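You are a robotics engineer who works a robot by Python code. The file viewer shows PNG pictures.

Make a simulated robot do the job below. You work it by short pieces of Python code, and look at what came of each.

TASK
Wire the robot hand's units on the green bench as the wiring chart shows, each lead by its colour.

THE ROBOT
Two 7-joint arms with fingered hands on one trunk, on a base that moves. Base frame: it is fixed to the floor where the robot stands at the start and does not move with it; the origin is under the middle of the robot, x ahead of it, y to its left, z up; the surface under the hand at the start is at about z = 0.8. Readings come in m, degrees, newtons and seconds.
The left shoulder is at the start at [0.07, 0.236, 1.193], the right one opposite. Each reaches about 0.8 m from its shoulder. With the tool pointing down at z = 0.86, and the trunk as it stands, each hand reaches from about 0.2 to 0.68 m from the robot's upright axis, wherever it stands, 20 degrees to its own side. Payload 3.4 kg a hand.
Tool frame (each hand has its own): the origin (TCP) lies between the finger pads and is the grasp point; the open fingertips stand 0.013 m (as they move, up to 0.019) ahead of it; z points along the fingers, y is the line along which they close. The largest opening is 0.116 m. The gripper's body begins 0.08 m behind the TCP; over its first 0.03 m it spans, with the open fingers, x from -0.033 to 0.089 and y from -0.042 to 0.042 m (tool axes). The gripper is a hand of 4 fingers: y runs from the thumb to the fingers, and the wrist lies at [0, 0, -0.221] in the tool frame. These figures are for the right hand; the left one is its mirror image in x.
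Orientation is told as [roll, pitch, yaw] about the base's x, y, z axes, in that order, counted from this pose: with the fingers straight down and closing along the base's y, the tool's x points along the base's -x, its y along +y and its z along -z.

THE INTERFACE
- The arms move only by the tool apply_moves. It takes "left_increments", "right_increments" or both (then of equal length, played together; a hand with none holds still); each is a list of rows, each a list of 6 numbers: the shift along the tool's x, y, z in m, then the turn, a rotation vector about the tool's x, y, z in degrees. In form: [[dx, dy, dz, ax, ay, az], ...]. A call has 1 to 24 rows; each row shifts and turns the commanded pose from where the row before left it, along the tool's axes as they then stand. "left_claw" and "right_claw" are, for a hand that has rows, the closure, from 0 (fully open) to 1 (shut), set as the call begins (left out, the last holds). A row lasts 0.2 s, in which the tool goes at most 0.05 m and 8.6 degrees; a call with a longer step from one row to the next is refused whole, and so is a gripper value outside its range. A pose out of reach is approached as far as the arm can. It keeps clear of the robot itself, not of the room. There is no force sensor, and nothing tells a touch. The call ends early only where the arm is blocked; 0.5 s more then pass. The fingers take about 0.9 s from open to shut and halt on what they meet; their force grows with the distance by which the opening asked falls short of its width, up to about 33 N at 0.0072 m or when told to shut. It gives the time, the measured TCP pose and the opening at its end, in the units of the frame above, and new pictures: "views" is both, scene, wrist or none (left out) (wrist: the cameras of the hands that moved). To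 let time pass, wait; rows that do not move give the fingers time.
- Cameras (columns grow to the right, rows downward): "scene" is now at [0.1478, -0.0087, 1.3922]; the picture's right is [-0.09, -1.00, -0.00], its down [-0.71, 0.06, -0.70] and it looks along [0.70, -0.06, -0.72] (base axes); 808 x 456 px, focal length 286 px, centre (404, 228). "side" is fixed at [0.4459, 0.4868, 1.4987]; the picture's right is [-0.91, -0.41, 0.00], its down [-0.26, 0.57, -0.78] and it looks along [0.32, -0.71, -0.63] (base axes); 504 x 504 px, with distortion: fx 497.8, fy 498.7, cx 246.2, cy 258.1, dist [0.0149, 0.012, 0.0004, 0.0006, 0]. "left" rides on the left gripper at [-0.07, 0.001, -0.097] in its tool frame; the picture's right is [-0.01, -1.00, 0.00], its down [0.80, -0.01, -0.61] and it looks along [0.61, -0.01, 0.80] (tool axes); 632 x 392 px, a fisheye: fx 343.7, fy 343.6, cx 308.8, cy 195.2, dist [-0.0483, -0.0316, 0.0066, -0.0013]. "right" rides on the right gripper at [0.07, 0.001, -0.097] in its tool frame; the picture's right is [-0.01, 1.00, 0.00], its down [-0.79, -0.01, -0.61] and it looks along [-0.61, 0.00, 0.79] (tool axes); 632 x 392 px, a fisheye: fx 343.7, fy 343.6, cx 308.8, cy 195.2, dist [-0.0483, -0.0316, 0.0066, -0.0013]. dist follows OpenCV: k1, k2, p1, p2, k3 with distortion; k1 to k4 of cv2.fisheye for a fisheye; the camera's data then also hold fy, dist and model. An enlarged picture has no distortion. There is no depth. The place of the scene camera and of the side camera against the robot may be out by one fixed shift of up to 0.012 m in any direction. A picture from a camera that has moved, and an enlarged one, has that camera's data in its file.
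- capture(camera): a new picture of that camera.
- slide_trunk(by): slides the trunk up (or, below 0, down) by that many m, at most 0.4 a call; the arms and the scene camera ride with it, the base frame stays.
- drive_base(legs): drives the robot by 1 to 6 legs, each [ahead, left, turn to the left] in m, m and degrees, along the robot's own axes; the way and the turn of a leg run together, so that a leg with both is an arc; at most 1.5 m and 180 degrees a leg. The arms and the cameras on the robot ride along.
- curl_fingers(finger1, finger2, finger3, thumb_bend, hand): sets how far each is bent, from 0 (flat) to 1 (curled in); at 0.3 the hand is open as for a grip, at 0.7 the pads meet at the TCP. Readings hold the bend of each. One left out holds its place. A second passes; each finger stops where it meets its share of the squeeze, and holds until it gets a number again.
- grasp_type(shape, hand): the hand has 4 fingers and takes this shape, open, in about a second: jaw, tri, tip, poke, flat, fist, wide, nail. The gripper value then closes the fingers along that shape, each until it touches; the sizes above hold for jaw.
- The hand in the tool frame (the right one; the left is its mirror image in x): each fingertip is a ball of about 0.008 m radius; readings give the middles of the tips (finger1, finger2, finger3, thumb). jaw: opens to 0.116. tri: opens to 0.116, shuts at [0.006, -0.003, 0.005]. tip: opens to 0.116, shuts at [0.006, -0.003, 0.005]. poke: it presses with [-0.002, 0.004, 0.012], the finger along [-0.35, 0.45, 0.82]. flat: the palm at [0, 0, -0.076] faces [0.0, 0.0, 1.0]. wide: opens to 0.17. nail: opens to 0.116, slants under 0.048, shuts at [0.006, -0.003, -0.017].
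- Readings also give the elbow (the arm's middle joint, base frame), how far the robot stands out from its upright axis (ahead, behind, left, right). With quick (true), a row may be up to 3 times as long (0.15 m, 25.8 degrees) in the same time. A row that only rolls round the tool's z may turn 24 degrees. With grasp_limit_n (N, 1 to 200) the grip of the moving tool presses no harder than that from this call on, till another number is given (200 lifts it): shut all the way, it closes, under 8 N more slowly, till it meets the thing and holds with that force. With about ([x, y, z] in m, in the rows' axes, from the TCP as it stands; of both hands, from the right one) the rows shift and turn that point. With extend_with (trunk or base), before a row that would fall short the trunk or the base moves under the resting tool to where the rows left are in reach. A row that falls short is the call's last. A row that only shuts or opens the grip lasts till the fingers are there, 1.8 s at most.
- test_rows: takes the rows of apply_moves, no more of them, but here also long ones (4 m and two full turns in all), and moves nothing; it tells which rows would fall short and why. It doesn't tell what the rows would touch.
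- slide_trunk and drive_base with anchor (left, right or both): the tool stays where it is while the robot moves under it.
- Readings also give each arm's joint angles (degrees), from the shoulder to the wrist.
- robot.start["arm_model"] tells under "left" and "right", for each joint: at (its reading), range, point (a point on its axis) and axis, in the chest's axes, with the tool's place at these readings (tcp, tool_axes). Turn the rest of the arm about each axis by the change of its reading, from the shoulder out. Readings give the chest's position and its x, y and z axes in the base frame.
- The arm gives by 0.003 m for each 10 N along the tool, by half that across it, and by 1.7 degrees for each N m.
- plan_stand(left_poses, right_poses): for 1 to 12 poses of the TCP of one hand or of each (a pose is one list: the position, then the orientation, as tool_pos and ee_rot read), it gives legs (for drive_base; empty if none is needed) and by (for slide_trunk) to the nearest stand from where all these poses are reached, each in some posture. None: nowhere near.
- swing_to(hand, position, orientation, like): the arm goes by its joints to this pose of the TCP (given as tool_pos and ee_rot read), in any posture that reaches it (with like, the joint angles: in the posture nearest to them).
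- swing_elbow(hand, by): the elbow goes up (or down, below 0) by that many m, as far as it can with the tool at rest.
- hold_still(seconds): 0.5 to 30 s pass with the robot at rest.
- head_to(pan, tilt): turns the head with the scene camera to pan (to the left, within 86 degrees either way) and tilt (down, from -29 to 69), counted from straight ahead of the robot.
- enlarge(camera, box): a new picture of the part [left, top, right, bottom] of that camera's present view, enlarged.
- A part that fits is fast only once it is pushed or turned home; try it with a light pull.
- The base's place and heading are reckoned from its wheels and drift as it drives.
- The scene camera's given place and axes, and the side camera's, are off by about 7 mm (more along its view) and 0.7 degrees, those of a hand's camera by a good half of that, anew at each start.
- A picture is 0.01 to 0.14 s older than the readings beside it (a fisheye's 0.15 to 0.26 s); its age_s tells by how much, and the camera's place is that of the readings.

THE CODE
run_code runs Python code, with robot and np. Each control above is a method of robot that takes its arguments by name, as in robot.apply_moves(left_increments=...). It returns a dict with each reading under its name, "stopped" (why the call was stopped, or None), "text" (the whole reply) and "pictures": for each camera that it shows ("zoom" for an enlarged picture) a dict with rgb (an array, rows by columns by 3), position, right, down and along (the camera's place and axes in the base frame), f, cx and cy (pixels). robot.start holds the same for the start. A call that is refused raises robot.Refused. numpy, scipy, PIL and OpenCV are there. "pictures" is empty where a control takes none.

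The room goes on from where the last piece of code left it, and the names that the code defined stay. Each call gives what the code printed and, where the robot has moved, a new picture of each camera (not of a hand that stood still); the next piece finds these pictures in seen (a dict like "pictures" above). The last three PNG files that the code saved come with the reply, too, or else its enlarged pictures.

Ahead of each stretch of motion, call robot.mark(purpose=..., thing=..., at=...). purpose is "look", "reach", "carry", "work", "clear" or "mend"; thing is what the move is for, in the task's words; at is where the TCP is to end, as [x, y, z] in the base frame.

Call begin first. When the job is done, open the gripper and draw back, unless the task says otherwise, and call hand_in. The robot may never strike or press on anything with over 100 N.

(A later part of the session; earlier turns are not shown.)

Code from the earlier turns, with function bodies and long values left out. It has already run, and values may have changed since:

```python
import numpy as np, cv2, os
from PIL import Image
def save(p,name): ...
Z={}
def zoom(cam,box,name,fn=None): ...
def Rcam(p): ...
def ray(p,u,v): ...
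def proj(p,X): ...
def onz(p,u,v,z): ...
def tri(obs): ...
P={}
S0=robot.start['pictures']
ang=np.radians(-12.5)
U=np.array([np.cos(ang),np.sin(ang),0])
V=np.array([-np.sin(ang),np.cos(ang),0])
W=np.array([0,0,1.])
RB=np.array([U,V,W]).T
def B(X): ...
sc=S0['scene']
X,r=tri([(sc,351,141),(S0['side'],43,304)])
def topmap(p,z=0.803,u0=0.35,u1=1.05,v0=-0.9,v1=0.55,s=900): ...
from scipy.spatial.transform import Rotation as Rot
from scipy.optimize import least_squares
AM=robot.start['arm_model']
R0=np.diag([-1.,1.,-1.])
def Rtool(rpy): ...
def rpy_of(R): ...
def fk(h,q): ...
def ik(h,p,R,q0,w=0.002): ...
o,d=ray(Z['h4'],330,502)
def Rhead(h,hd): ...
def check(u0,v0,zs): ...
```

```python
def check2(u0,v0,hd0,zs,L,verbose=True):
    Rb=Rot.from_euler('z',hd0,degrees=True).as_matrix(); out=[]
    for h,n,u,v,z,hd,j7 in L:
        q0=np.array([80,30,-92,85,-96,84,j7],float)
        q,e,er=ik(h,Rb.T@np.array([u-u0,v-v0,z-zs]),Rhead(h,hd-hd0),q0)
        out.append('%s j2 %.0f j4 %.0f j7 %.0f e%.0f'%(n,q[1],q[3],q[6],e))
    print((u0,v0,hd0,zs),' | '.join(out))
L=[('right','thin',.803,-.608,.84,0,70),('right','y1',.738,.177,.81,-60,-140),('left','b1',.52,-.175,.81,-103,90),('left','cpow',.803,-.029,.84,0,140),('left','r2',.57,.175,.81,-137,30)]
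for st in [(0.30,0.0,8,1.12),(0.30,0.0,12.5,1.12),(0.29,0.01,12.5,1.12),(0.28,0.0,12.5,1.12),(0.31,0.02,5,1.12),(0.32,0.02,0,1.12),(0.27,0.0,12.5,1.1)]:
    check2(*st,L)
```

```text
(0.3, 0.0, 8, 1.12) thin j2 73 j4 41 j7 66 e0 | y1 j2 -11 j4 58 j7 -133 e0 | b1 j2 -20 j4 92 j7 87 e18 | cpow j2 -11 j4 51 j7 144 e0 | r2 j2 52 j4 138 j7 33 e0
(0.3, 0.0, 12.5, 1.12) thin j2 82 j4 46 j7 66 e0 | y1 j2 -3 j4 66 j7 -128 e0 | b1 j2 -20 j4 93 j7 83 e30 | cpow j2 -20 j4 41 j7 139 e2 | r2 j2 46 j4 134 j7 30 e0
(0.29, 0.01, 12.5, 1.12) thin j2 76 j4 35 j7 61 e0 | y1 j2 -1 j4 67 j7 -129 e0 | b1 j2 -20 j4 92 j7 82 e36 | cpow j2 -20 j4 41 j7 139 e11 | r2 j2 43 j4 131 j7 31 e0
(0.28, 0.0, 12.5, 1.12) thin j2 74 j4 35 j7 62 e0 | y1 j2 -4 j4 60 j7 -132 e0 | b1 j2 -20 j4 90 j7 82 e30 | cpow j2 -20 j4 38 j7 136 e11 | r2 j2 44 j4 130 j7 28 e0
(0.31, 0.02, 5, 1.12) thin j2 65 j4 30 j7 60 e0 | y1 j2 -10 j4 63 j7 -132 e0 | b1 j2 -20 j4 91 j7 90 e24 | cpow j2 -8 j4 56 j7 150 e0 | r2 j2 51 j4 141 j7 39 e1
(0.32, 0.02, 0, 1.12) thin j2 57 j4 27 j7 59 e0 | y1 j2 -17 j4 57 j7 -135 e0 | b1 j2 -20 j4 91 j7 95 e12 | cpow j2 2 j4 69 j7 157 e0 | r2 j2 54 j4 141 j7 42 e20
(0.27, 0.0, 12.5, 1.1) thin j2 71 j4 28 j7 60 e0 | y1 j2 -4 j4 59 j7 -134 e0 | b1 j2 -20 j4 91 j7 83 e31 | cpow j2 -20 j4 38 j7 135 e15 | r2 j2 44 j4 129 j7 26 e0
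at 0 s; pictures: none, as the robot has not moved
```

```python
from scipy import ndimage as ndi
SV=dict(bat=0.289,touch=0.158,ctouch=0.031,cpow=-0.029,cbus=-0.089,midout=-0.2145,midin=-0.2745,idxout=-0.386,idxin=-0.446,thout=-0.548,thin=-0.608)
SOCK={k:RB@np.array([0.841,v,0.84]) for k,v in SV.items()}
CORR={c:np.zeros(6) for c in ('scene','side','left','right')}   # shift (cam axes), rotvec (cam axes)
def fix(p,cam,c=None):
    c=CORR[cam] if c is None else c
    R=Rcam(p); q=dict(p); q['position']=np.array(p['position'])+R@c[:3]
    R2=R@Rot.from_rotvec(c[3:]).as_matrix(); q['right'],q['down'],q['along']=R2.T; return q
SIZE=dict(scene=(808,456),side=(504,504),left=(632,392),right=(632,392))
def zoom_at(cam,base,X,rad,minhalf=None):
    b=fix(base,cam); c=proj(b,X)[0]; d=np.linalg.norm(np.array(X)-b['position'])
    if ((np.array(X)-b['position'])@b['along'])<0.25*d: return None
    w,h=SIZE[cam]
    if not(4<c[0]<w-4 and 4<c[1]<h-4): return None
    hf=max(rad/d*base['f']*1.1,minhalf or (h/12 if cam in('scene','side') else 50))
    hx=hf*(w/h if cam=='scene' else 1)
    box=[int(max(0,c[0]-hx)),int(max(0,c[1]-hf)),int(min(w,c[0]+hx)),int(min(h,c[1]+hf))]
    return robot.enlarge(camera=cam,box=box)['pictures']['zoom']
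def rect(p,X0,a,b,half=0.03,s=10000,halfb=None):
    halfb=halfb or half
    n=int(2*half*s);m=int(2*halfb*s); ga=(np.arange(n)-(n-1)/2)/s; gb=(np.arange(m)-(m-1)/2)/s
    X=X0+ga[None,:,None]*a+gb[:,None,None]*b
    px=proj(p,X.reshape(-1,3)).reshape(m,n,2).astype(np.float32)-0.5
    return cv2.remap(np.asarray(p['rgb']).astype(np.uint8),px[...,0],px[...,1],cv2.INTER_LINEAR)
RING=[None]
def find_ring(p,X0,half=0.035):
    s=6000; im=rect(p,X0,-V,-W,half,s); g=im.astype(float).min(2); g=ndi.gaussian_filter(g,1.0); n=g.shape[0]
    r0=(RING[0] or 0.011)*s
    yy,xx=np.mgrid[-int(r0*1.3):int(r0*1.3)+1,-int(r0*1.3):int(r0*1.3)+1]; rr=np.hypot(xx,yy)
    k1=((rr<r0*0.95)&(rr>r0*0.6)).astype(np.float32);k2=((rr>r0*1.05)&(rr<r0*1.28)).astype(np.float32)
    sc_=cv2.filter2D(g.astype(np.float32),-1,k1/k1.sum()-k2/k2.sum())
    cy,cx=np.unravel_index(np.argmax(sc_),sc_.shape); c=np.array([cx,cy],float); r=r0
    th=np.linspace(0,2*np.pi,120,endpoint=False)
    for it in range(3):
        rs=np.linspace(0.75*r,1.25*r,80)
        pr=ndi.map_coordinates(g,[c[1]+np.sin(th)[:,None]*rs,c[0]+np.cos(th)[:,None]*rs],order=1)
        dg=-ndi.gaussian_filter1d(pr,3,axis=1,order=1); j=dg.argmax(1); st=dg.max(1)
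        ok=(st>0.5*np.percentile(st,75))&(j>1)&(j<78)
        pts=c+np.c_[np.cos(th),np.sin(th)]*rs[j][:,None]
        if ok.sum()<30: return None
        f=least_squares(lambda x:np.hypot(*(pts[ok]-x[:2]).T)-x[2],[*c,r],loss='cauchy',f_scale=1.0)
        c=f.x[:2]; r=f.x[2]
    inl=(np.abs(f.fun)<2.0).sum()/120
    X=X0+(c[0]-(n-1)/2)/s*(-V)+(c[1]-(n-1)/2)/s*(-W)
    vis=im.copy(); cv2.circle(vis,(int(round(c[0])),int(round(c[1]))),int(round(r)),(255,0,0),1); cv2.drawMarker(vis,(int(round(c[0])),int(round(c[1]))),(0,255,0),0,10)
    return dict(X=X,r=r/s,inl=inl,score=float(sc_.max()),vis=vis)
OBS=[]; VIEWN=[0]; STAND=[0]
def tile(ims,cols=4,size=None):
    if size: ims=[cv2.resize(i,size,interpolation=cv2.INTER_AREA) for i in ims]
    h=max(i.shape[0] for i in ims);w=max(i.shape[1] for i in ims);rows=(len(ims)+cols-1)//cols
    o=np.zeros((rows*h,min(cols,len(ims))*w,3),np.uint8)
    for n,i in enumerate(ims): o[(n//cols)*h:(n//cols)*h+i.shape[0],(n%cols)*w:(n%cols)*w+i.shape[1]]=i
    return o
def survey(cam,names=None,mininl=0.7,fn=None,quiet=False):
    base=robot.capture(camera=cam)['pictures'][cam]; VIEWN[0]+=1; ims=[]; got=[]
    for k in (names or SOCK):
        z=zoom_at(cam,base,SOCK[k],0.035)
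        if z is None: continue
        zf=fix(z,cam); r=find_ring(zf,SOCK[k])
        if r is None: continue
        good=r['inl']>=mininl and r['score']>25
        cv2.putText(r['vis'],'%s %.2f'%(k,r['inl']),(5,30),0,0.9,(0,255,0) if good else (255,0,0),2); ims.append(r['vis'])
        if good:
            d=Rcam(zf).T@(r['X']-zf['position'])
            OBS.append(dict(cam=cam,view=VIEWN[0],stand=STAND[0],name=k,pos=np.array(z['position']),R=Rcam(z),d=d/np.linalg.norm(d)))
            got.append(k)
            if not quiet: print(cam,k,'off mm',(B(r['X']-SOCK[k])*1000).round(1),'r %.2f inl %.2f'%(r['r']*1000,r['inl']))
    if fn and ims: Image.fromarray(tile(ims,6,(210,210))).save(fn)
    return got
survey('side',fn='v1.png');survey('scene',fn='v2.png');survey('right',fn='v3.png')
```

```text
side bat off mm [ 0.   1.4 -5.3] r 11.10 inl 1.00
side touch off mm [ 0.   1.7 -5.8] r 11.14 inl 1.00
side ctouch off mm [ 0.  -1.8 -6.1] r 11.06 inl 1.00
side cpow off mm [-0.  -1.9 -6.3] r 11.05 inl 1.00
side cbus off mm [ 0.  -2.3 -6.6] r 11.07 inl 1.00
side midout off mm [-0.  -7.3 -7.1] r 11.08 inl 1.00
side midin off mm [-0.  -7.5 -7.3] r 11.04 inl 0.99
side idxout off mm [ 0.   3.5 -7.8] r 11.10 inl 0.97
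side idxin off mm [ 0.   3.2 -8.2] r 11.08 inl 0.95
side thout off mm [ 0.   5.  -8.4] r 11.07 inl 0.97
side thin off mm [-0.   4.6 -8.8] r 11.05 inl 0.96
scene bat off mm [ 0.  -6.4 12.2] r 11.05 inl 1.00
scene touch off mm [-0.  -4.1 11.5] r 11.09 inl 1.00
scene ctouch off mm [-0.  -6.2 10.8] r 11.03 inl 1.00
scene cpow off mm [ 0.  -5.8 10.4] r 11.03 inl 1.00
scene cbus off mm [ 0.  -5.6 10.1] r 11.08 inl 1.00
scene idxout off mm [-0.   1.8  8.5] r 11.14 inl 1.00
scene idxin off mm [0.  1.7 8.2] r 11.12 inl 1.00
scene thout off mm [0.  3.3 7.6] r 11.16 inl 1.00
right touch off mm [0.  5.3 6.7] r 11.21 inl 1.00
right ctouch off mm [0.  2.4 6.5] r 11.04 inl 1.00
right cpow off mm [0.  2.5 6.3] r 11.03 inl 1.00
right cbus off mm [0.  2.8 6.4] r 11.06 inl 1.00
right midout off mm [ 0.  -1.   6.1] r 11.04 inl 1.00
right midin off mm [-0.  -0.3  6. ] r 11.01 inl 1.00
at 0 s; pictures: v1.png, v2.png, v3.png
```

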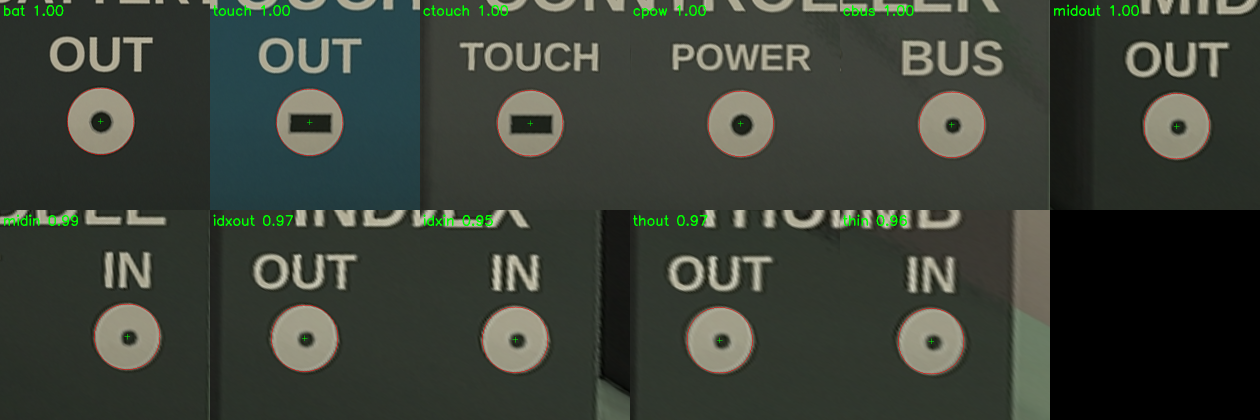

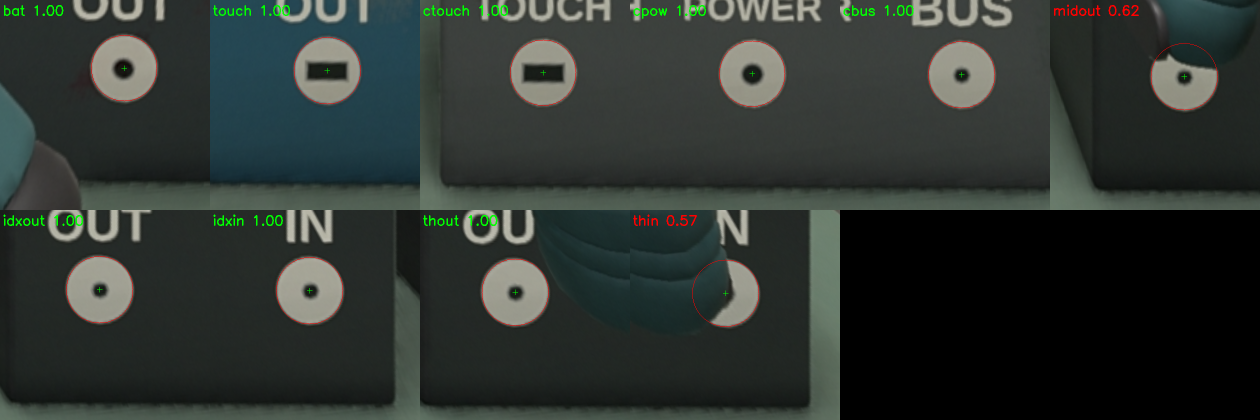

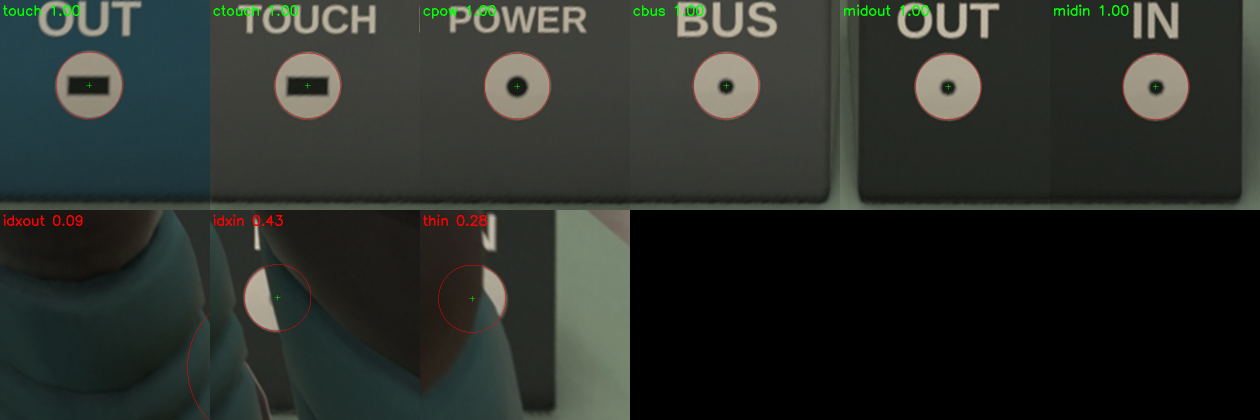

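```python
RING[0]=0.011
LAST={}
def upd(r):
    LAST.update({k:v for k,v in r.items() if k!='pictures'})
    if r.get('stopped'): print('STOPPED',r['stopped'])
    return r
robot.mark(purpose='reach',thing='orange lead',at=[0.682,-0.311,1.176])
r=upd(robot.drive_base(legs=[[0.294,-0.078,0]])); print(r['text'])
STAND[0]=1
```

```text
clock: 3.0
left_tool_pos: [0.6823, 0.0246, 1.1239]
left_ee_rot: [0.1, 0.1, -0.1]
left_grip_width: 0.1157
left_shape: jaw
left_bend: [0.3, 0.3, 0.3, 0.3]
left_fingertips: [[-0.019, 0.0657, 0.0051], [0.0191, 0.0661, 0.0051], [0.0188, -0.0665, 0.0053], [-0.0194, -0.0665, 0.0053]]
left_joint angles: [102.5, 36.3, -76.1, 108.6, -73.0, 106.5, -13.9]
left_elbow: [0.5873, 0.2982, 1.2528]
right_tool_pos: [0.6696, -0.3101, 1.1762]
right_ee_rot: [0.1, 0.0, -0.1]
right_grip_width: 0.1159
right_shape: jaw
right_bend: [0.3, 0.3, 0.3, 0.3]
right_fingertips: [[0.0196, 0.0666, 0.0044], [-0.0186, 0.0657, 0.005], [-0.0194, -0.0662, 0.0048], [0.0194, -0.0664, 0.005]]
right_joint angles: [-9.2, 140.0, 30.7, 110.9, -39.1, 84.4, 126.8]
right_elbow: [0.4148, -0.4772, 1.4072]
trunk travel left (down, up): [-0.7, 0.24]
robot x, y, heading: [0.2789, -0.0734, -0.1]
stands out: [0.494, 0.263, 0.441, 0.478]
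chest position: [0.2863, -0.0781, 1.1937]
chest axes: [[1.0, -0.0023, -0.0018], [0.0023, 1.0, 0.0003], [0.0018, -0.0003, 1.0]]
head pan, tilt: [-5.0, 45.6]
at 3 s; pictures: scene, right, left, side
```

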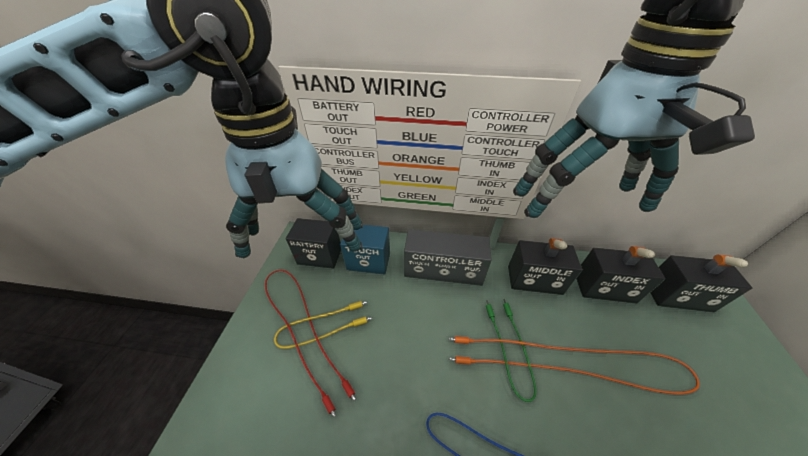

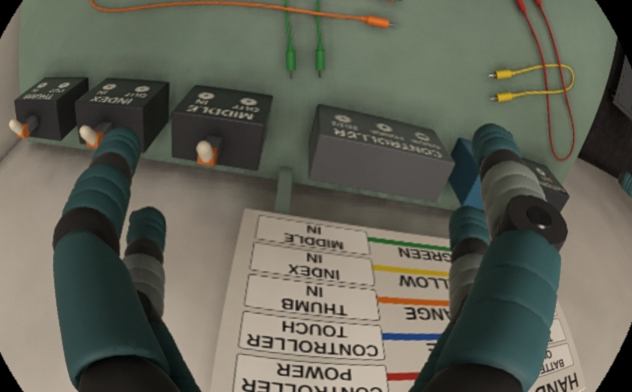

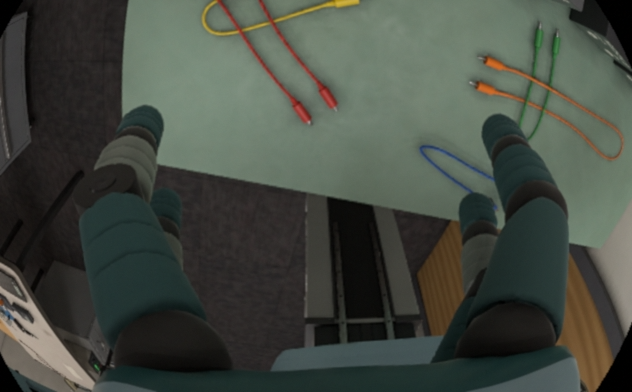

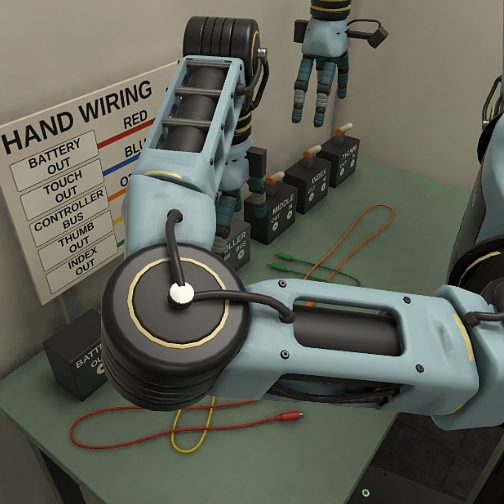

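```python
print(survey('scene',quiet=True),survey('right',quiet=True))
NAMES=list(SV)
EXTRA={}   # other fixed points: name -> guess
TOOLOBS=[] # (cam, point in nominal cam frame, ray)
FIT={}
def ba(verbose=True):
    global U,V,RB
    views=sorted({o['view'] for o in OBS if o['cam']!='side'}); cams=list(CORR); ex=list(EXTRA); stands=sorted({o['stand'] for o in OBS}-{STAND[0]})
    ix={};n=0
    def add(k,m):
        nonlocal n; ix[k]=slice(n,n+m); n+=m
    add('line',3)
    for k in NAMES: add(k,3)
    for k in ex: add(k,3)
    for c in cams: add(c,6)
    for s in stands: add(('s',s),6)
    for v in views: add(('v',v),6)
    x0=np.zeros(n); x0[ix['line']]=[np.mean([SOCK[k]@U for k in NAMES]),np.arctan2(U[1],U[0]),np.mean([SOCK[k][2] for k in NAMES])]
    for k in NAMES: x0[ix[k]]=SOCK[k]
    for k in ex: x0[ix[k]]=EXTRA[k]
    for c in cams: x0[ix[c]]=CORR[c]
    ar=np.arange(n); pos=np.array([o['pos'] for o in OBS]);Rs=np.array([o['R'] for o in OBS]);ds=np.array([o['d'] for o in OBS])
    ip=np.array([ar[ix[o['name']]] for o in OBS]);ic=np.array([ar[ix[o['cam']]] for o in OBS])
    iv=np.array([ar[ix[('v',o['view'])]] if o['cam']!='side' else np.full(6,n) for o in OBS])
    is_=np.array([ar[ix[('s',o['stand'])]] if (o['cam']!='side' and o['stand']!=STAND[0]) else np.full(6,n) for o in OBS])
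    sg=np.array([o.get('sg',1.0) for o in OBS])
    def res(x,parts=False):
        xe=np.r_[x,0]; X=xe[ip]; s=xe[is_]; X=Rot.from_rotvec(s[:,3:]).apply(X-[0.3,0,0.84])+[0.3,0,0.84]+s[:,:3]
        c=xe[ic]+xe[iv]; Y=np.einsum('nij,ni->nj',Rs,X-pos)-c[:,:3]; Y=Rot.from_rotvec(-c[:,3:]).apply(Y)
        dist=np.linalg.norm(Y,axis=1); e=(Y/dist[:,None]-ds)*dist[:,None]
        if parts: return e
        r=[(e/((0.00008+0.00015*dist)*sg)[:,None]).ravel()]
        u0,a,z=x[ix['line']]; Uu=np.array([np.cos(a),np.sin(a),0])
        Sx=np.array([x[ix[k]] for k in NAMES]); r+= [(Sx@Uu-u0)/0.0002,(Sx[:,2]-z)/0.0001]
        for cn in cams:
            c=x[ix[cn]]; f=(0.003,0.005) if cn in('left','right') else (0.009,0.009); r+=[c[:3]/f[0],c[3:]/f[1]]
        for s in stands: r.append(x[ix[('s',s)]]/[0.02,0.02,0.0003,0.0003,0.0003,0.02])
        for v in views: r.append(x[ix[('v',v)]]/[0.0003,0.0003,0.0003,0.001,0.001,0.001])
        for cn,Pc,d,s in TOOLOBS:
            c=x[ix[cn]]; Y=Rot.from_rotvec(-c[3:]).apply(Pc-c[:3]); r.append((Y-d*np.linalg.norm(Y))/s)
        return np.concatenate(r)
    s=least_squares(res,x0,x_scale=0.001,loss='soft_l1',f_scale=2.0); x=s.x
    cov=np.linalg.pinv(s.jac.T@s.jac); sd=np.sqrt(np.diag(cov))
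    for k in NAMES: SOCK[k]=x[ix[k]].copy()
    for k in ex: EXTRA[k]=x[ix[k]].copy()
    for c in cams: CORR[c]=x[ix[c]].copy()
    u0,a,z=x[ix['line']]; U=np.array([np.cos(a),np.sin(a),0]);V=np.array([-np.sin(a),np.cos(a),0]);RB=np.array([U,V,W]).T
    FIT.update(u=u0,ang=np.degrees(a),z=z,views={v:x[ix[('v',v)]] for v in views})
    e=res(x,True)
    print('line u %.4f ang %.2f z %.4f'%(u0,np.degrees(a),z),'sd',sd[ix['line']],'rms mm %.2f'%(np.sqrt((e**2).sum(1).mean())*1000),'n',len(OBS))
    if verbose:
        for c in cams: print(c,(CORR[c][:3]*1000).round(1),np.degrees(CORR[c][3:]).round(2),'sd',(sd[ix[c]][:3]*1000).round(1),np.degrees(sd[ix[c]][3:]).round(2))
        for s_ in stands: print('stand',s_,x[ix[('s',s_)]])
        print({k:round(float(SOCK[k]@V),4) for k in NAMES})
        for k in ex: print(k,B(EXTRA[k]),sd[ix[k]])
        print('view dev',np.array([x[ix[('v',v)]] for v in views]).std(0))
ba()
save(robot.enlarge(camera='right',box=[40,100,200,260])['pictures']['zoom'],'f1.png')
save(robot.enlarge(camera='right',box=[420,100,580,260])['pictures']['zoom'],'f2.png')
```

```text
['bat', 'touch', 'ctouch', 'cpow', 'cbus', 'midout', 'midin', 'idxout', 'idxin', 'thout', 'thin'] ['ctouch', 'cpow', 'cbus', 'midout', 'midin', 'idxout', 'idxin']
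line u 0.8355 ang -12.59 z 0.8501 sd [0.004  0.0045 0.006 ] rms mm 0.06 n 43
scene [ 1.3 -0.9  2.3] [-0.05 -0.38 -0.25] sd [3.5 3.5 3.4] [0.18 0.22 0.2 ]
side [ 3.5 -6.7 -3.9] [ 0.17 -0.02  0.04] sd [6.1 6.8 8.3] [0.3  0.3  0.33]
left [-0. -0.  0.] [ 0. -0. -0.] sd [3. 3. 3.] [0.29 0.29 0.29]
right [ 0.4 -0.4  0.6] [-0.36 -0.41 -0.05] sd [2.9 2.8 2.8] [0.15 0.19 0.22]
stand 0 [ 0.0072 -0.0019 -0.0001 -0.      0.      0.0005]
{'bat': 0.2899, 'touch': 0.1605, 'ctouch': 0.0314, 'cpow': -0.0282, 'cbus': -0.0878, 'midout': -0.2169, 'midin': -0.2762, 'idxout': -0.3753, 'idxin': -0.4345, 'thout': -0.5336, 'thin': -0.5928}
view dev [0.0001 0.0001 0.0001 0.0006 0.0007 0.0004]
at 3 s; pictures: f1.png, f2.png
```

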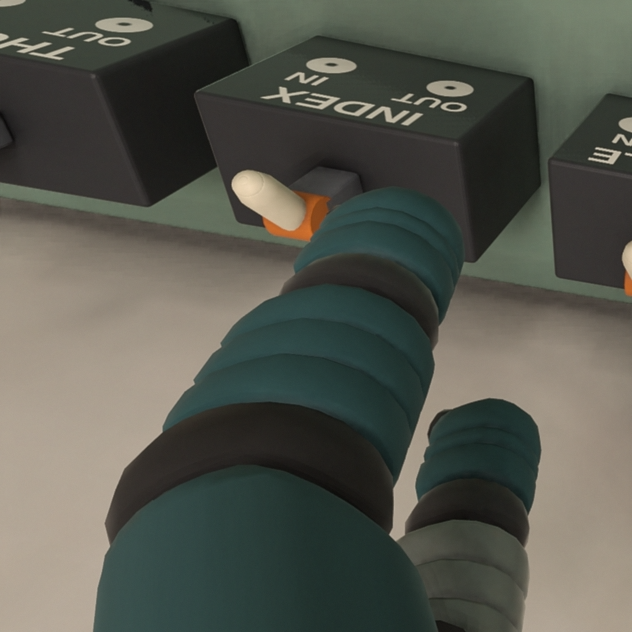

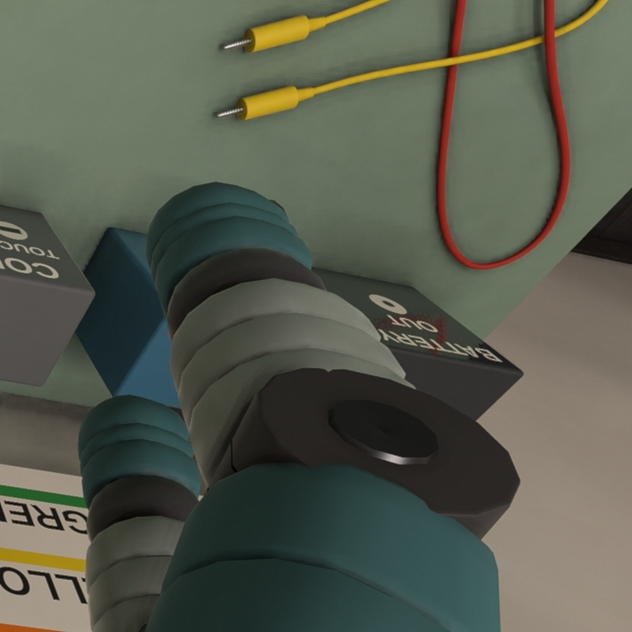

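```python
from scipy.interpolate import PchipInterpolator, CubicSpline
HF=dict(right=np.diag([-1.,1.,-1.]),left=np.diag([1.,-1.,-1.]))   # tool axes -> forward,left,up
HEAD=dict(right=12.5,left=-167.5)
def Fof(a): return RB@Rot.from_euler('ZYX',a,degrees=True).as_matrix()   # heading, pitch(nose down), roll
def state(h):
    p=np.array(LAST[h+'_tool_pos'],float); R=Rtool(LAST[h+'_ee_rot']); F=R@HF[h]
    a=Rot.from_matrix(RB.T@F).as_euler('ZYX',degrees=True); a[0]+=360*np.round((HEAD[h]-a[0])/360); HEAD[h]=a[0]
    return p,a,F
def path(h,keys,n=None,vmax=0.04,wmax=8.0,ease=2.0):
    p,a,_=state(h); K=np.array([np.r_[B(p),a]]+[np.r_[k,np.zeros(6-len(k))] for k in keys],float)
    d=np.diff(K,axis=0); seg=np.maximum(np.linalg.norm(d[:,:3],axis=1)/vmax,np.linalg.norm(d[:,3:],axis=1)/wmax)+1e-6
    t=np.r_[0,np.cumsum(seg)]; f=PchipInterpolator(t,K); tt=np.linspace(0,t[-1],2000); Q=f(tt); d=np.diff(Q,axis=0)
    s=np.r_[0,np.cumsum(np.maximum(np.linalg.norm(d[:,:3],axis=1)/vmax,np.linalg.norm(d[:,3:],axis=1)/wmax)+1e-9)]
    m=1
    while True:
        w=np.minimum(1,np.minimum(np.arange(m)+1,m-np.arange(m))/(ease+1))
        if w.sum()>=s[-1] and m>=(n or 1): break
        m+=1
    return np.vstack([K[0],f(np.interp(np.cumsum(w)/w.sum()*s[-1],s,tt))])
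def rows_of(h,Q):
    out=[]
    for a,b in zip(Q[:-1],Q[1:]):
        Ra=Fof(a[3:])@HF[h];Rb=Fof(b[3:])@HF[h]
        out.append([float(x) for x in np.r_[Ra.T@RB@(b[:3]-a[:3]),Rot.from_matrix(Ra.T@Rb).as_rotvec(degrees=True)]])
    return out
def claw(w): return float(np.clip(1-w/0.116,0,1))
def show(h):
    p,a,_=state(h); t=np.array(LAST[h+'_fingertips'])
    print(h,'B',B(p),'ang',a.round(2),'w',LAST[h+'_grip_width'],'q',LAST[h+'_joint angles'],'elbow',B(LAST[h+'_elbow']).round(2),'chest z',LAST['chest position'][2]); print('   tips',(t*1000).round(1).tolist())
def go(right=None,left=None,wr=None,wl=None,test=False,n=None,limit=None,quiet=False,**kw):
    ks={h:k for h,k in (('right',right),('left',left)) if k is not None}
    Q={h:path(h,k,n,**kw) for h,k in ks.items()}; m=max(len(q) for q in Q.values())-1
    Q={h:path(h,k,m,**kw) for h,k in ks.items()}; R={h:rows_of(h,Q[h]) for h in Q}
    if test:
        st=int(np.ceil(m/24)); a={}
        for h in Q:
            q=Q[h]; idx=list(range(0,m,st))+[m]; a[h+'_increments']=rows_of(h,q[idx])
        print(m,'rows:',robot.test_rows(**a)['text']); return
    nc=int(np.ceil(m/24)); cuts=np.linspace(0,m,nc+1).round().astype(int)
    for i,j in zip(cuts[:-1],cuts[1:]):
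        a={h+'_increments':R[h][i:j] for h in R}
        if wr is not None and i==0: a['right_claw']=claw(wr)
        if wl is not None and i==0: a['left_claw']=claw(wl)
        if limit is not None: a['grasp_limit_n']=limit
        r=upd(robot.apply_moves(**a))
        for h in R: HEAD[h]=Q[h][j][3]
        if r.get('stopped'): print(r['text']); break
    if not quiet:
        for h in R: show(h)
    return r
def mark(purpose,thing,b): robot.mark(purpose=purpose,thing=thing,at=[round(float(x),4) for x in RB@np.array(b[:3])])
ZT=[FIT['z']-0.040]
def topview(cam,b,half=0.05,s=6000,z=None,hd=0,grid=True):
    X=RB@np.array([b[0],b[1],z or ZT[0]+0.007]); base=robot.capture(camera=cam)['pictures'][cam]
    zz=zoom_at(cam,base,X,half*1.3)
    if zz is None: return np.zeros((int(2*half*s),)*2+(3,),np.uint8)
    F=Fof([hd,0,0]); im=rect(fix(zz,cam),X,-F[:,1],-F[:,0],half,s); n=im.shape[0]
    if grid:
        for g in np.arange(-int(half*100),int(half*100)+1):
            x=int(round((n-1)/2+g*0.01*s))
            for g2 in np.arange(-int(half*100),int(half*100)+1):
                cv2.drawMarker(im,(x,int(round((n-1)/2+g2*0.01*s))),(255,255,255) if (g or g2) else (255,0,255),0,5 if (g or g2) else 13)
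    return im
Image.fromarray(tile([topview('scene',[0.68,-0.075]),topview('right',[0.68,-0.075])],2)).save('t.png')
show('right');show('left')
go(right=[[0.695,-0.10,0.89,92]],left=[[0.50,0.48,1.0,-103]],test=True)
```

```text
right B [ 0.7211 -0.1566  1.1762] ang [12.49  0.    0.1 ] w 0.1159 q [-9.2, 140.0, 30.7, 110.9, -39.1, 84.4, 126.8] elbow [ 0.51 -0.38  1.41] chest z 1.1937
   tips [[19.6, 66.6, 4.4], [-18.6, 65.7, 5.0], [-19.4, -66.2, 4.8], [19.4, -66.4, 5.0]]
left B [0.6605 0.1728 1.1239] ang [-167.51   -0.1    -0.1 ] w 0.1157 q [102.5, 36.3, -76.1, 108.6, -73.0, 106.5, -13.9] elbow [0.51 0.42 1.25] chest z 1.1937
   tips [[-19.0, 65.7, 5.1], [19.1, 66.1, 5.1], [18.8, -66.5, 5.3], [-19.4, -66.5, 5.3]]
12 rows: every row is in reach
left fingertips at the last pose, as now bent (base frame): [[0.541, 0.405, 0.994], [0.524, 0.37, 0.994], [0.643, 0.313, 0.994], [0.66, 0.348, 0.994]]
right fingertips at the last pose, as now bent (base frame): [[0.588, -0.256, 0.886], [0.595, -0.219, 0.886], [0.725, -0.243, 0.886], [0.718, -0.281, 0.886]]
at 3 s; pictures: scene, side, t.png
```

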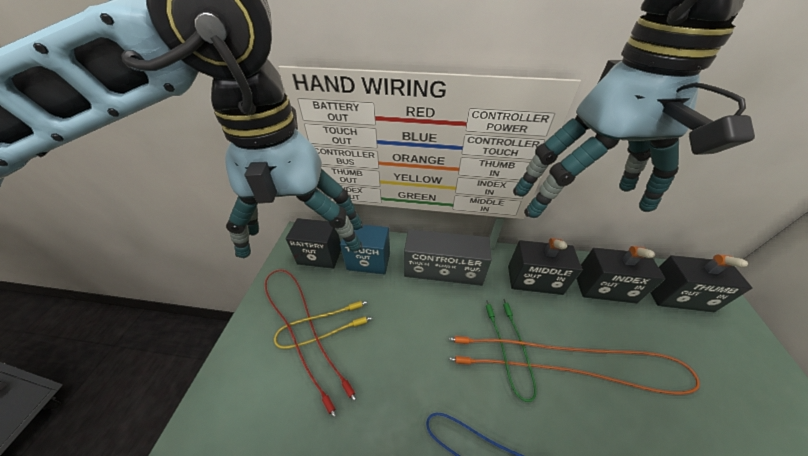

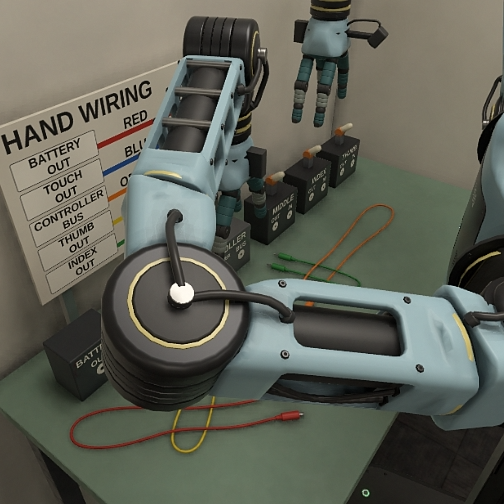

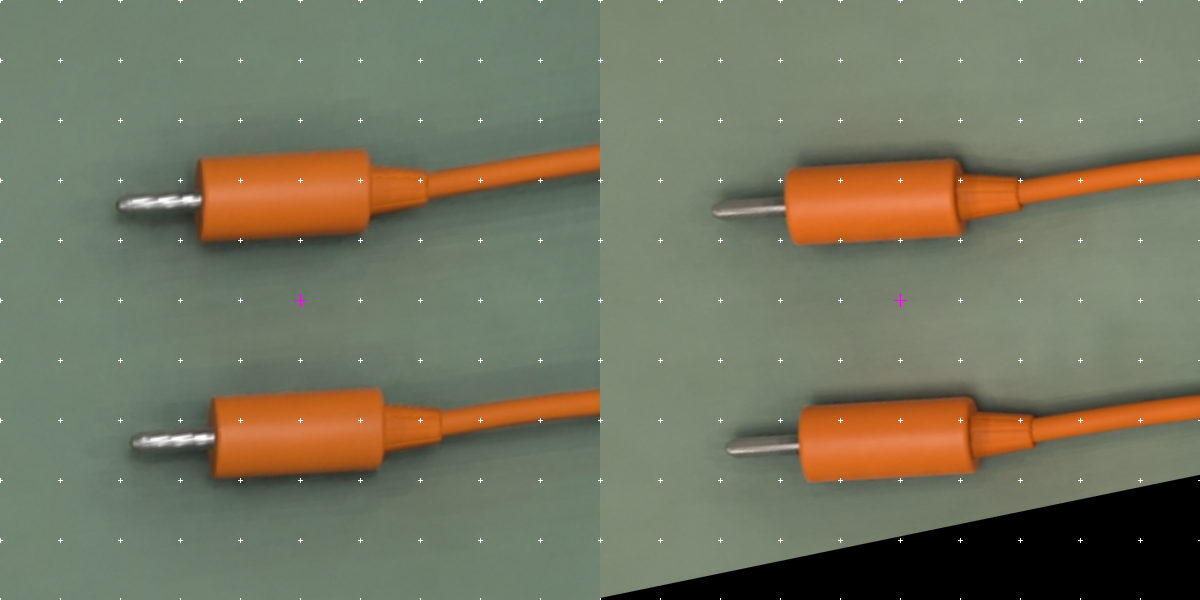

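```python
mark('reach','orange lead',[0.6986,-0.0946,0.885])
go(right=[[0.6986,-0.0946,0.885,93.3]],left=[[0.50,0.48,1.0,-103]],wr=0.023)
print(survey('right',quiet=True),survey('left',quiet=True))
ba()
```

```text
right B [ 0.6993 -0.0947  0.8861] ang [93.09  0.2   0.2 ] w 0.0221 q [-57.8, 143.4, 38.0, 123.2, -82.5, 51.3, 81.2] elbow [ 0.65 -0.33  1.29] chest z 1.1917
   tips [[18.7, 19.6, 4.4], [-19.1, 19.8, 5.1], [-19.5, -20.5, 5.1], [19.4, -19.7, 5.1]]
left B [0.4998 0.4801 0.9992] ang [-103.21    0.      0.  ] w 0.1157 q [92.7, 108.5, -86.3, 127.0, -87.0, 95.4, -7.1] elbow [0.19 0.48 1.19] chest z 1.1917
   tips [[-19.0, 65.7, 5.1], [19.1, 66.1, 5.1], [18.8, -66.5, 5.3], [-19.4, -66.5, 5.3]]
['cbus'] ['bat', 'touch']
line u 0.8360 ang -12.50 z 0.8458 sd [0.0011 0.0038 0.0027] rms mm 0.06 n 46
scene [-0.2  0.7  2.5] [-0.08 -0.36 -0.33] sd [2.8 2.8 2.1] [0.18 0.19 0.17]
side [ 1.9 -3.1 -5.5] [ 0.19  0.02 -0.07] sd [5.3 5.6 3.9] [0.28 0.27 0.3 ]
left [-1.   1.6 -1.2] [-0.07 -0.06  0.21] sd [2.3 2.8 2.5] [0.19 0.21 0.26]
right [ 0.5 -1.5  1.8] [-0.34 -0.41 -0.13] sd [1.5 1.8 2.1] [0.14 0.17 0.19]
stand 0 [ 0.0087 -0.0024 -0.0001 -0.      0.0001  0.0011]
{'bat': 0.2906, 'touch': 0.1608, 'ctouch': 0.031, 'cpow': -0.0289, 'cbus': -0.0889, 'midout': -0.2186, 'midin': -0.2783, 'idxout': -0.3781, 'idxin': -0.4378, 'thout': -0.5375, 'thin': -0.5972}
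view dev [0.0001 0.0001 0.0001 0.0006 0.0006 0.0003]
at 7 s; pictures: scene, right, left, side, 103_zoom.png, 104_zoom.png, 105_zoom.png
```

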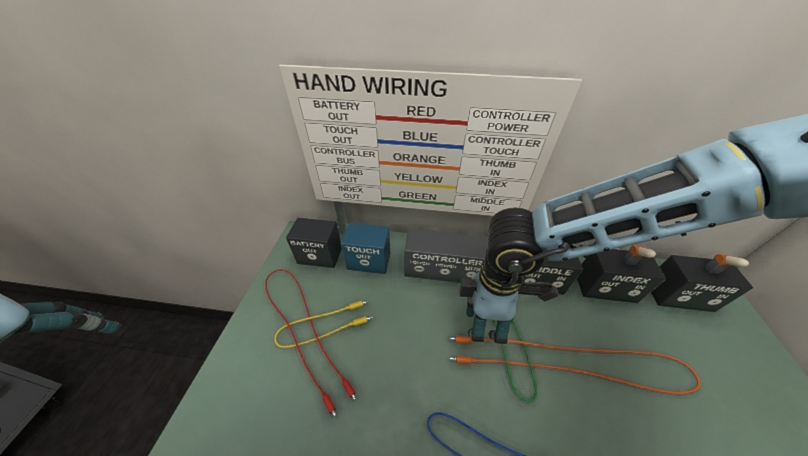

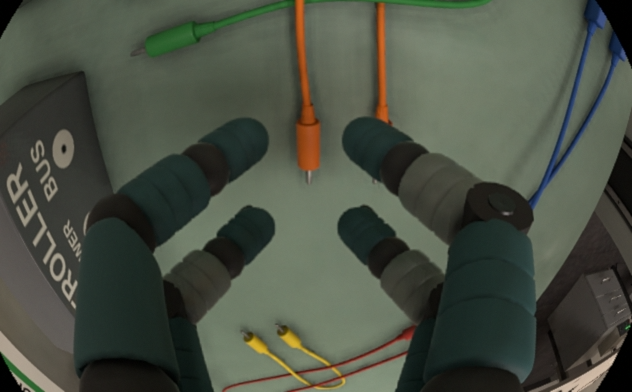

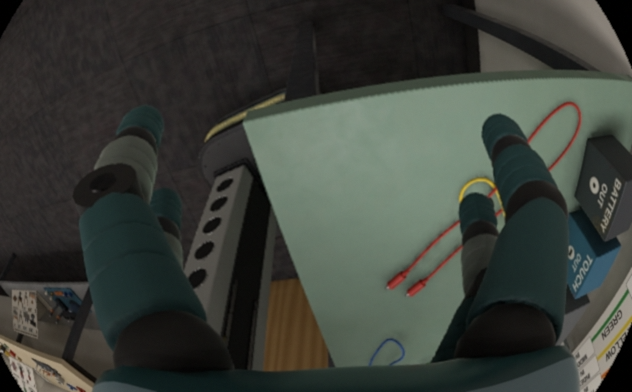

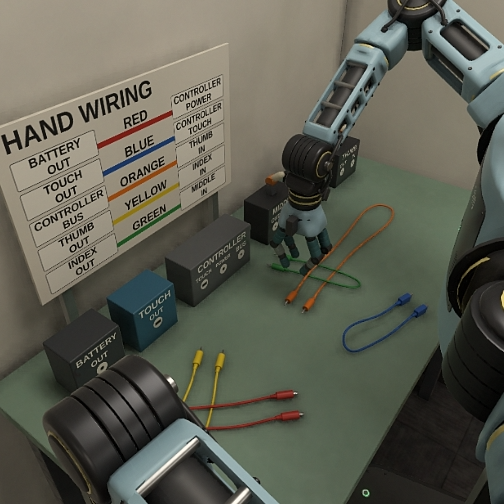

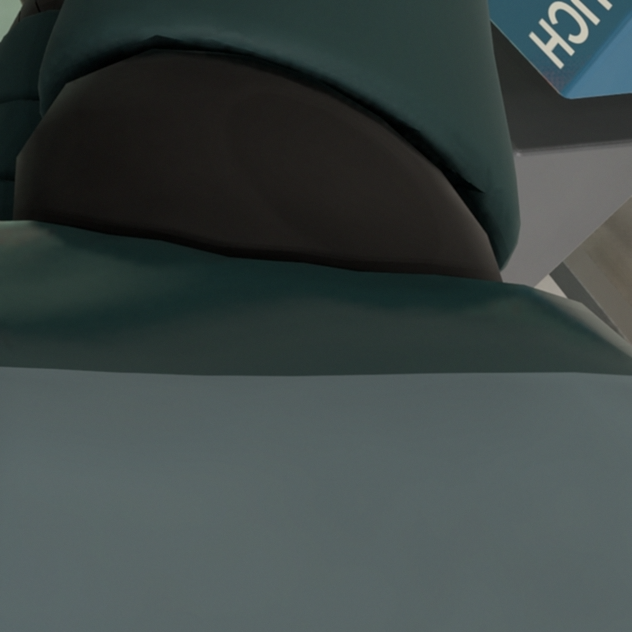

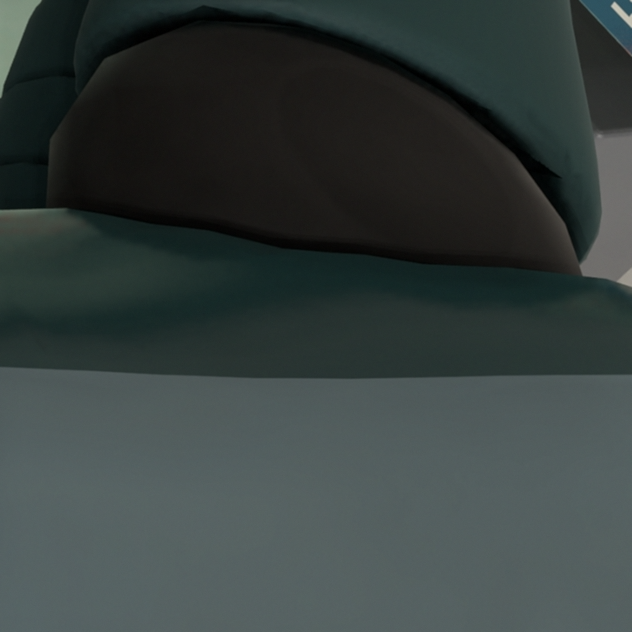

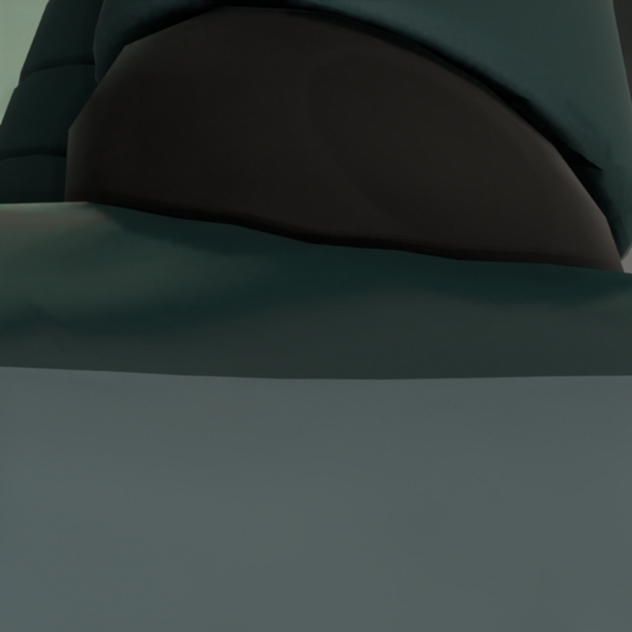

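```python
zoom('scene',[420,240,600,350],'h5'); zoom('side',[250,150,370,290],'h6'); zoom('right',[205,70,425,290],'h7')
```

```text
at 7 s; pictures: h5.png, h6.png, h7.png
```

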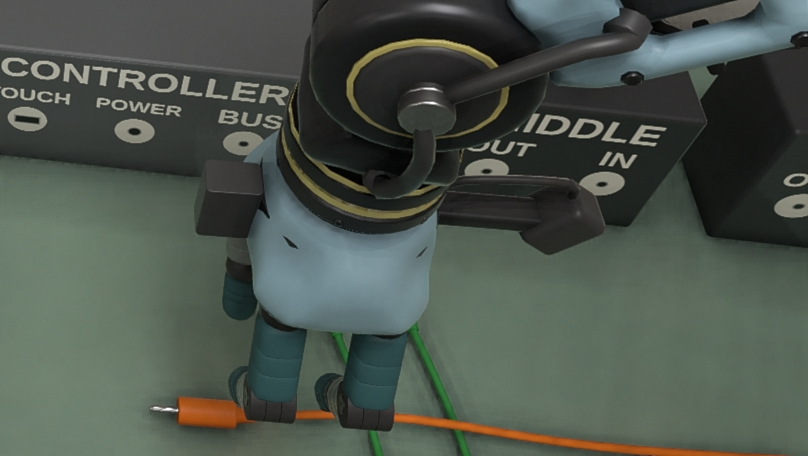

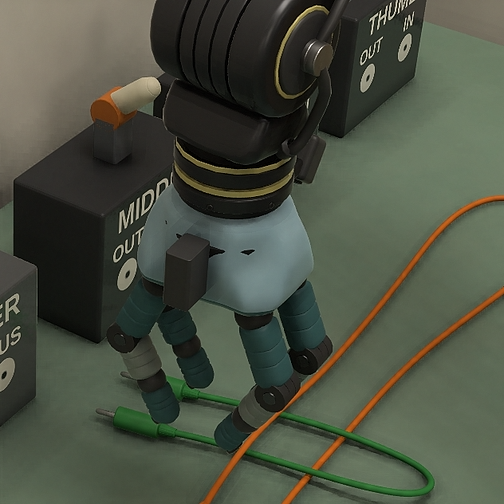

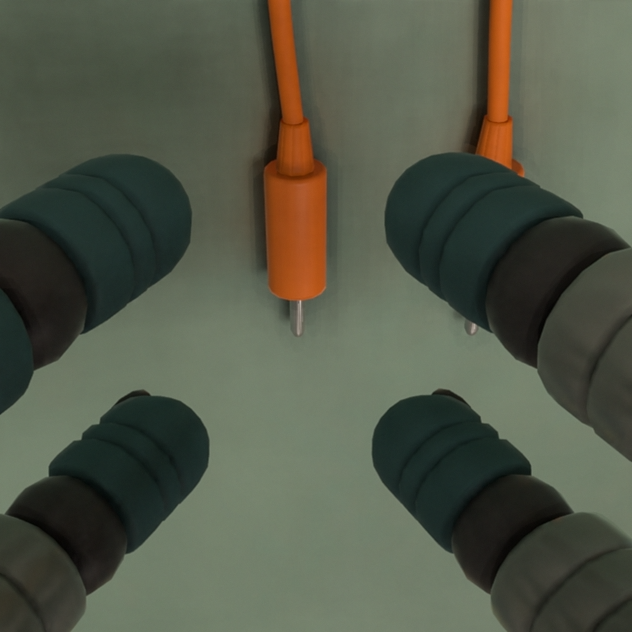

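```python
def toolframe(h):
    return np.array(LAST[h+'_tool_pos'],float),Rtool(LAST[h+'_ee_rot'])
p,R=toolframe('right')
for a,b in [((205,193),(190,262)),((195,235),(188,309)),((207,160),(165,254))]:
    X,r=tri([(fix(Z['h5'],'scene'),*a),(fix(Z['h6'],'side'),*b)]); print('block',(X-p)@R,r)
print('cam in tool',(Z['h7']['position']-p)@R,(R.T@Rcam(Z['h7'])).T)
def fit_tips(h,z,draw=None):
    p,R=toolframe(h); zf=fix(z,h); im=np.asarray(z['rgb']).astype(float); g=ndi.gaussian_filter(im[...,0],1.0); out=[]; vis=im.astype(np.uint8).copy()
    for t in np.array(LAST[h+'_fingertips']):
        X=p+R@t; c=proj(zf,X)[0]; dist=np.linalg.norm(X-zf['position']); r=0.008/dist*z['f']
        back=proj(zf,p+R@(t+[0,np.sign(t[1])*0.005,-0.009]))[0]-c; th0=np.arctan2(-back[1],-back[0])
        for it in range(3):
            th=th0+np.radians(np.linspace(-80,80,65)); rs=np.linspace(0.55*r,1.6*r,120) if it==0 else np.linspace(0.8*r,1.2*r,60)
            pr=ndi.map_coordinates(g,[c[1]-.5+np.sin(th)[:,None]*rs,c[0]-.5+np.cos(th)[:,None]*rs],order=1)
            dg=ndi.gaussian_filter1d(pr,1.5,axis=1,order=1); pts=c+np.c_[np.cos(th),np.sin(th)]*rs[dg.argmax(1)][:,None]
            rays=np.array([ray(z,*q)[1] for q in pts])@Rcam(z)
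            d0=ray(z,*c)[1]@Rcam(z)
            def f(x):
                d=np.array([x[0],x[1],1.]);d/=np.linalg.norm(d); return (np.arccos(np.clip(rays@d,-1,1))-x[2])*z['f']
            s=least_squares(f,[d0[0]/d0[2],d0[1]/d0[2],r/z['f']],loss='cauchy',f_scale=0.7,x_scale=0.01)
            c=np.array([s.x[0]*z['f']+z['cx'],s.x[1]*z['f']+z['cy']]); r=s.x[2]*z['f']
        d=np.array([s.x[0],s.x[1],1.]);d/=np.linalg.norm(d)
        Pc=(X-z['position'])@Rcam(z); out.append((Pc,d,s.x[2]))
        o,dw=ray(zf,*c); Xm=o+dw*dist
        print('tip',t,'r mm %.2f'%(np.sin(s.x[2])*dist*1000),'seen-read (tool) mm',((Xm-X)@R*1000).round(2),'inl',(np.abs(s.fun)<1).mean().round(2))
        cv2.circle(vis,(int(c[0]),int(c[1])),int(r),(255,255,0),1); q=proj(zf,X)[0]; cv2.drawMarker(vis,(int(q[0]),int(q[1])),(255,0,0),0,8)
    if draw: Image.fromarray(vis).save(draw)
    return out
tp=fit_tips('right',Z['h7'],'t.png')
```

```text
block [-0.0528  0.0082 -0.1285] [0.0009 0.0009]
block [-0.0527  0.0089 -0.1007] [0.0008 0.0008]
block [-0.051  -0.007  -0.1268] [0.0014 0.0014]
cam in tool [ 0.0694  0.0016 -0.0961] [[-0.0054  1.     -0.0012]
 [-0.7959 -0.0051 -0.6054]
 [-0.6054 -0.0023  0.7959]]
tip [0.0187 0.0196 0.0044] r mm 7.90 seen-read (tool) mm [-1.91  0.08 -1.03] inl 0.97
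tip [-0.0191  0.0198  0.0051] r mm 8.04 seen-read (tool) mm [-2.1   0.11 -1.95] inl 0.82
tip [-0.0195 -0.0205  0.0051] r mm 8.86 seen-read (tool) mm [-2.02 -0.57 -1.99] inl 0.54
tip [ 0.0194 -0.0197  0.0051] r mm 7.99 seen-read (tool) mm [-2.77 -0.03 -1.46] inl 1.0
at 7 s; pictures: t.png
```

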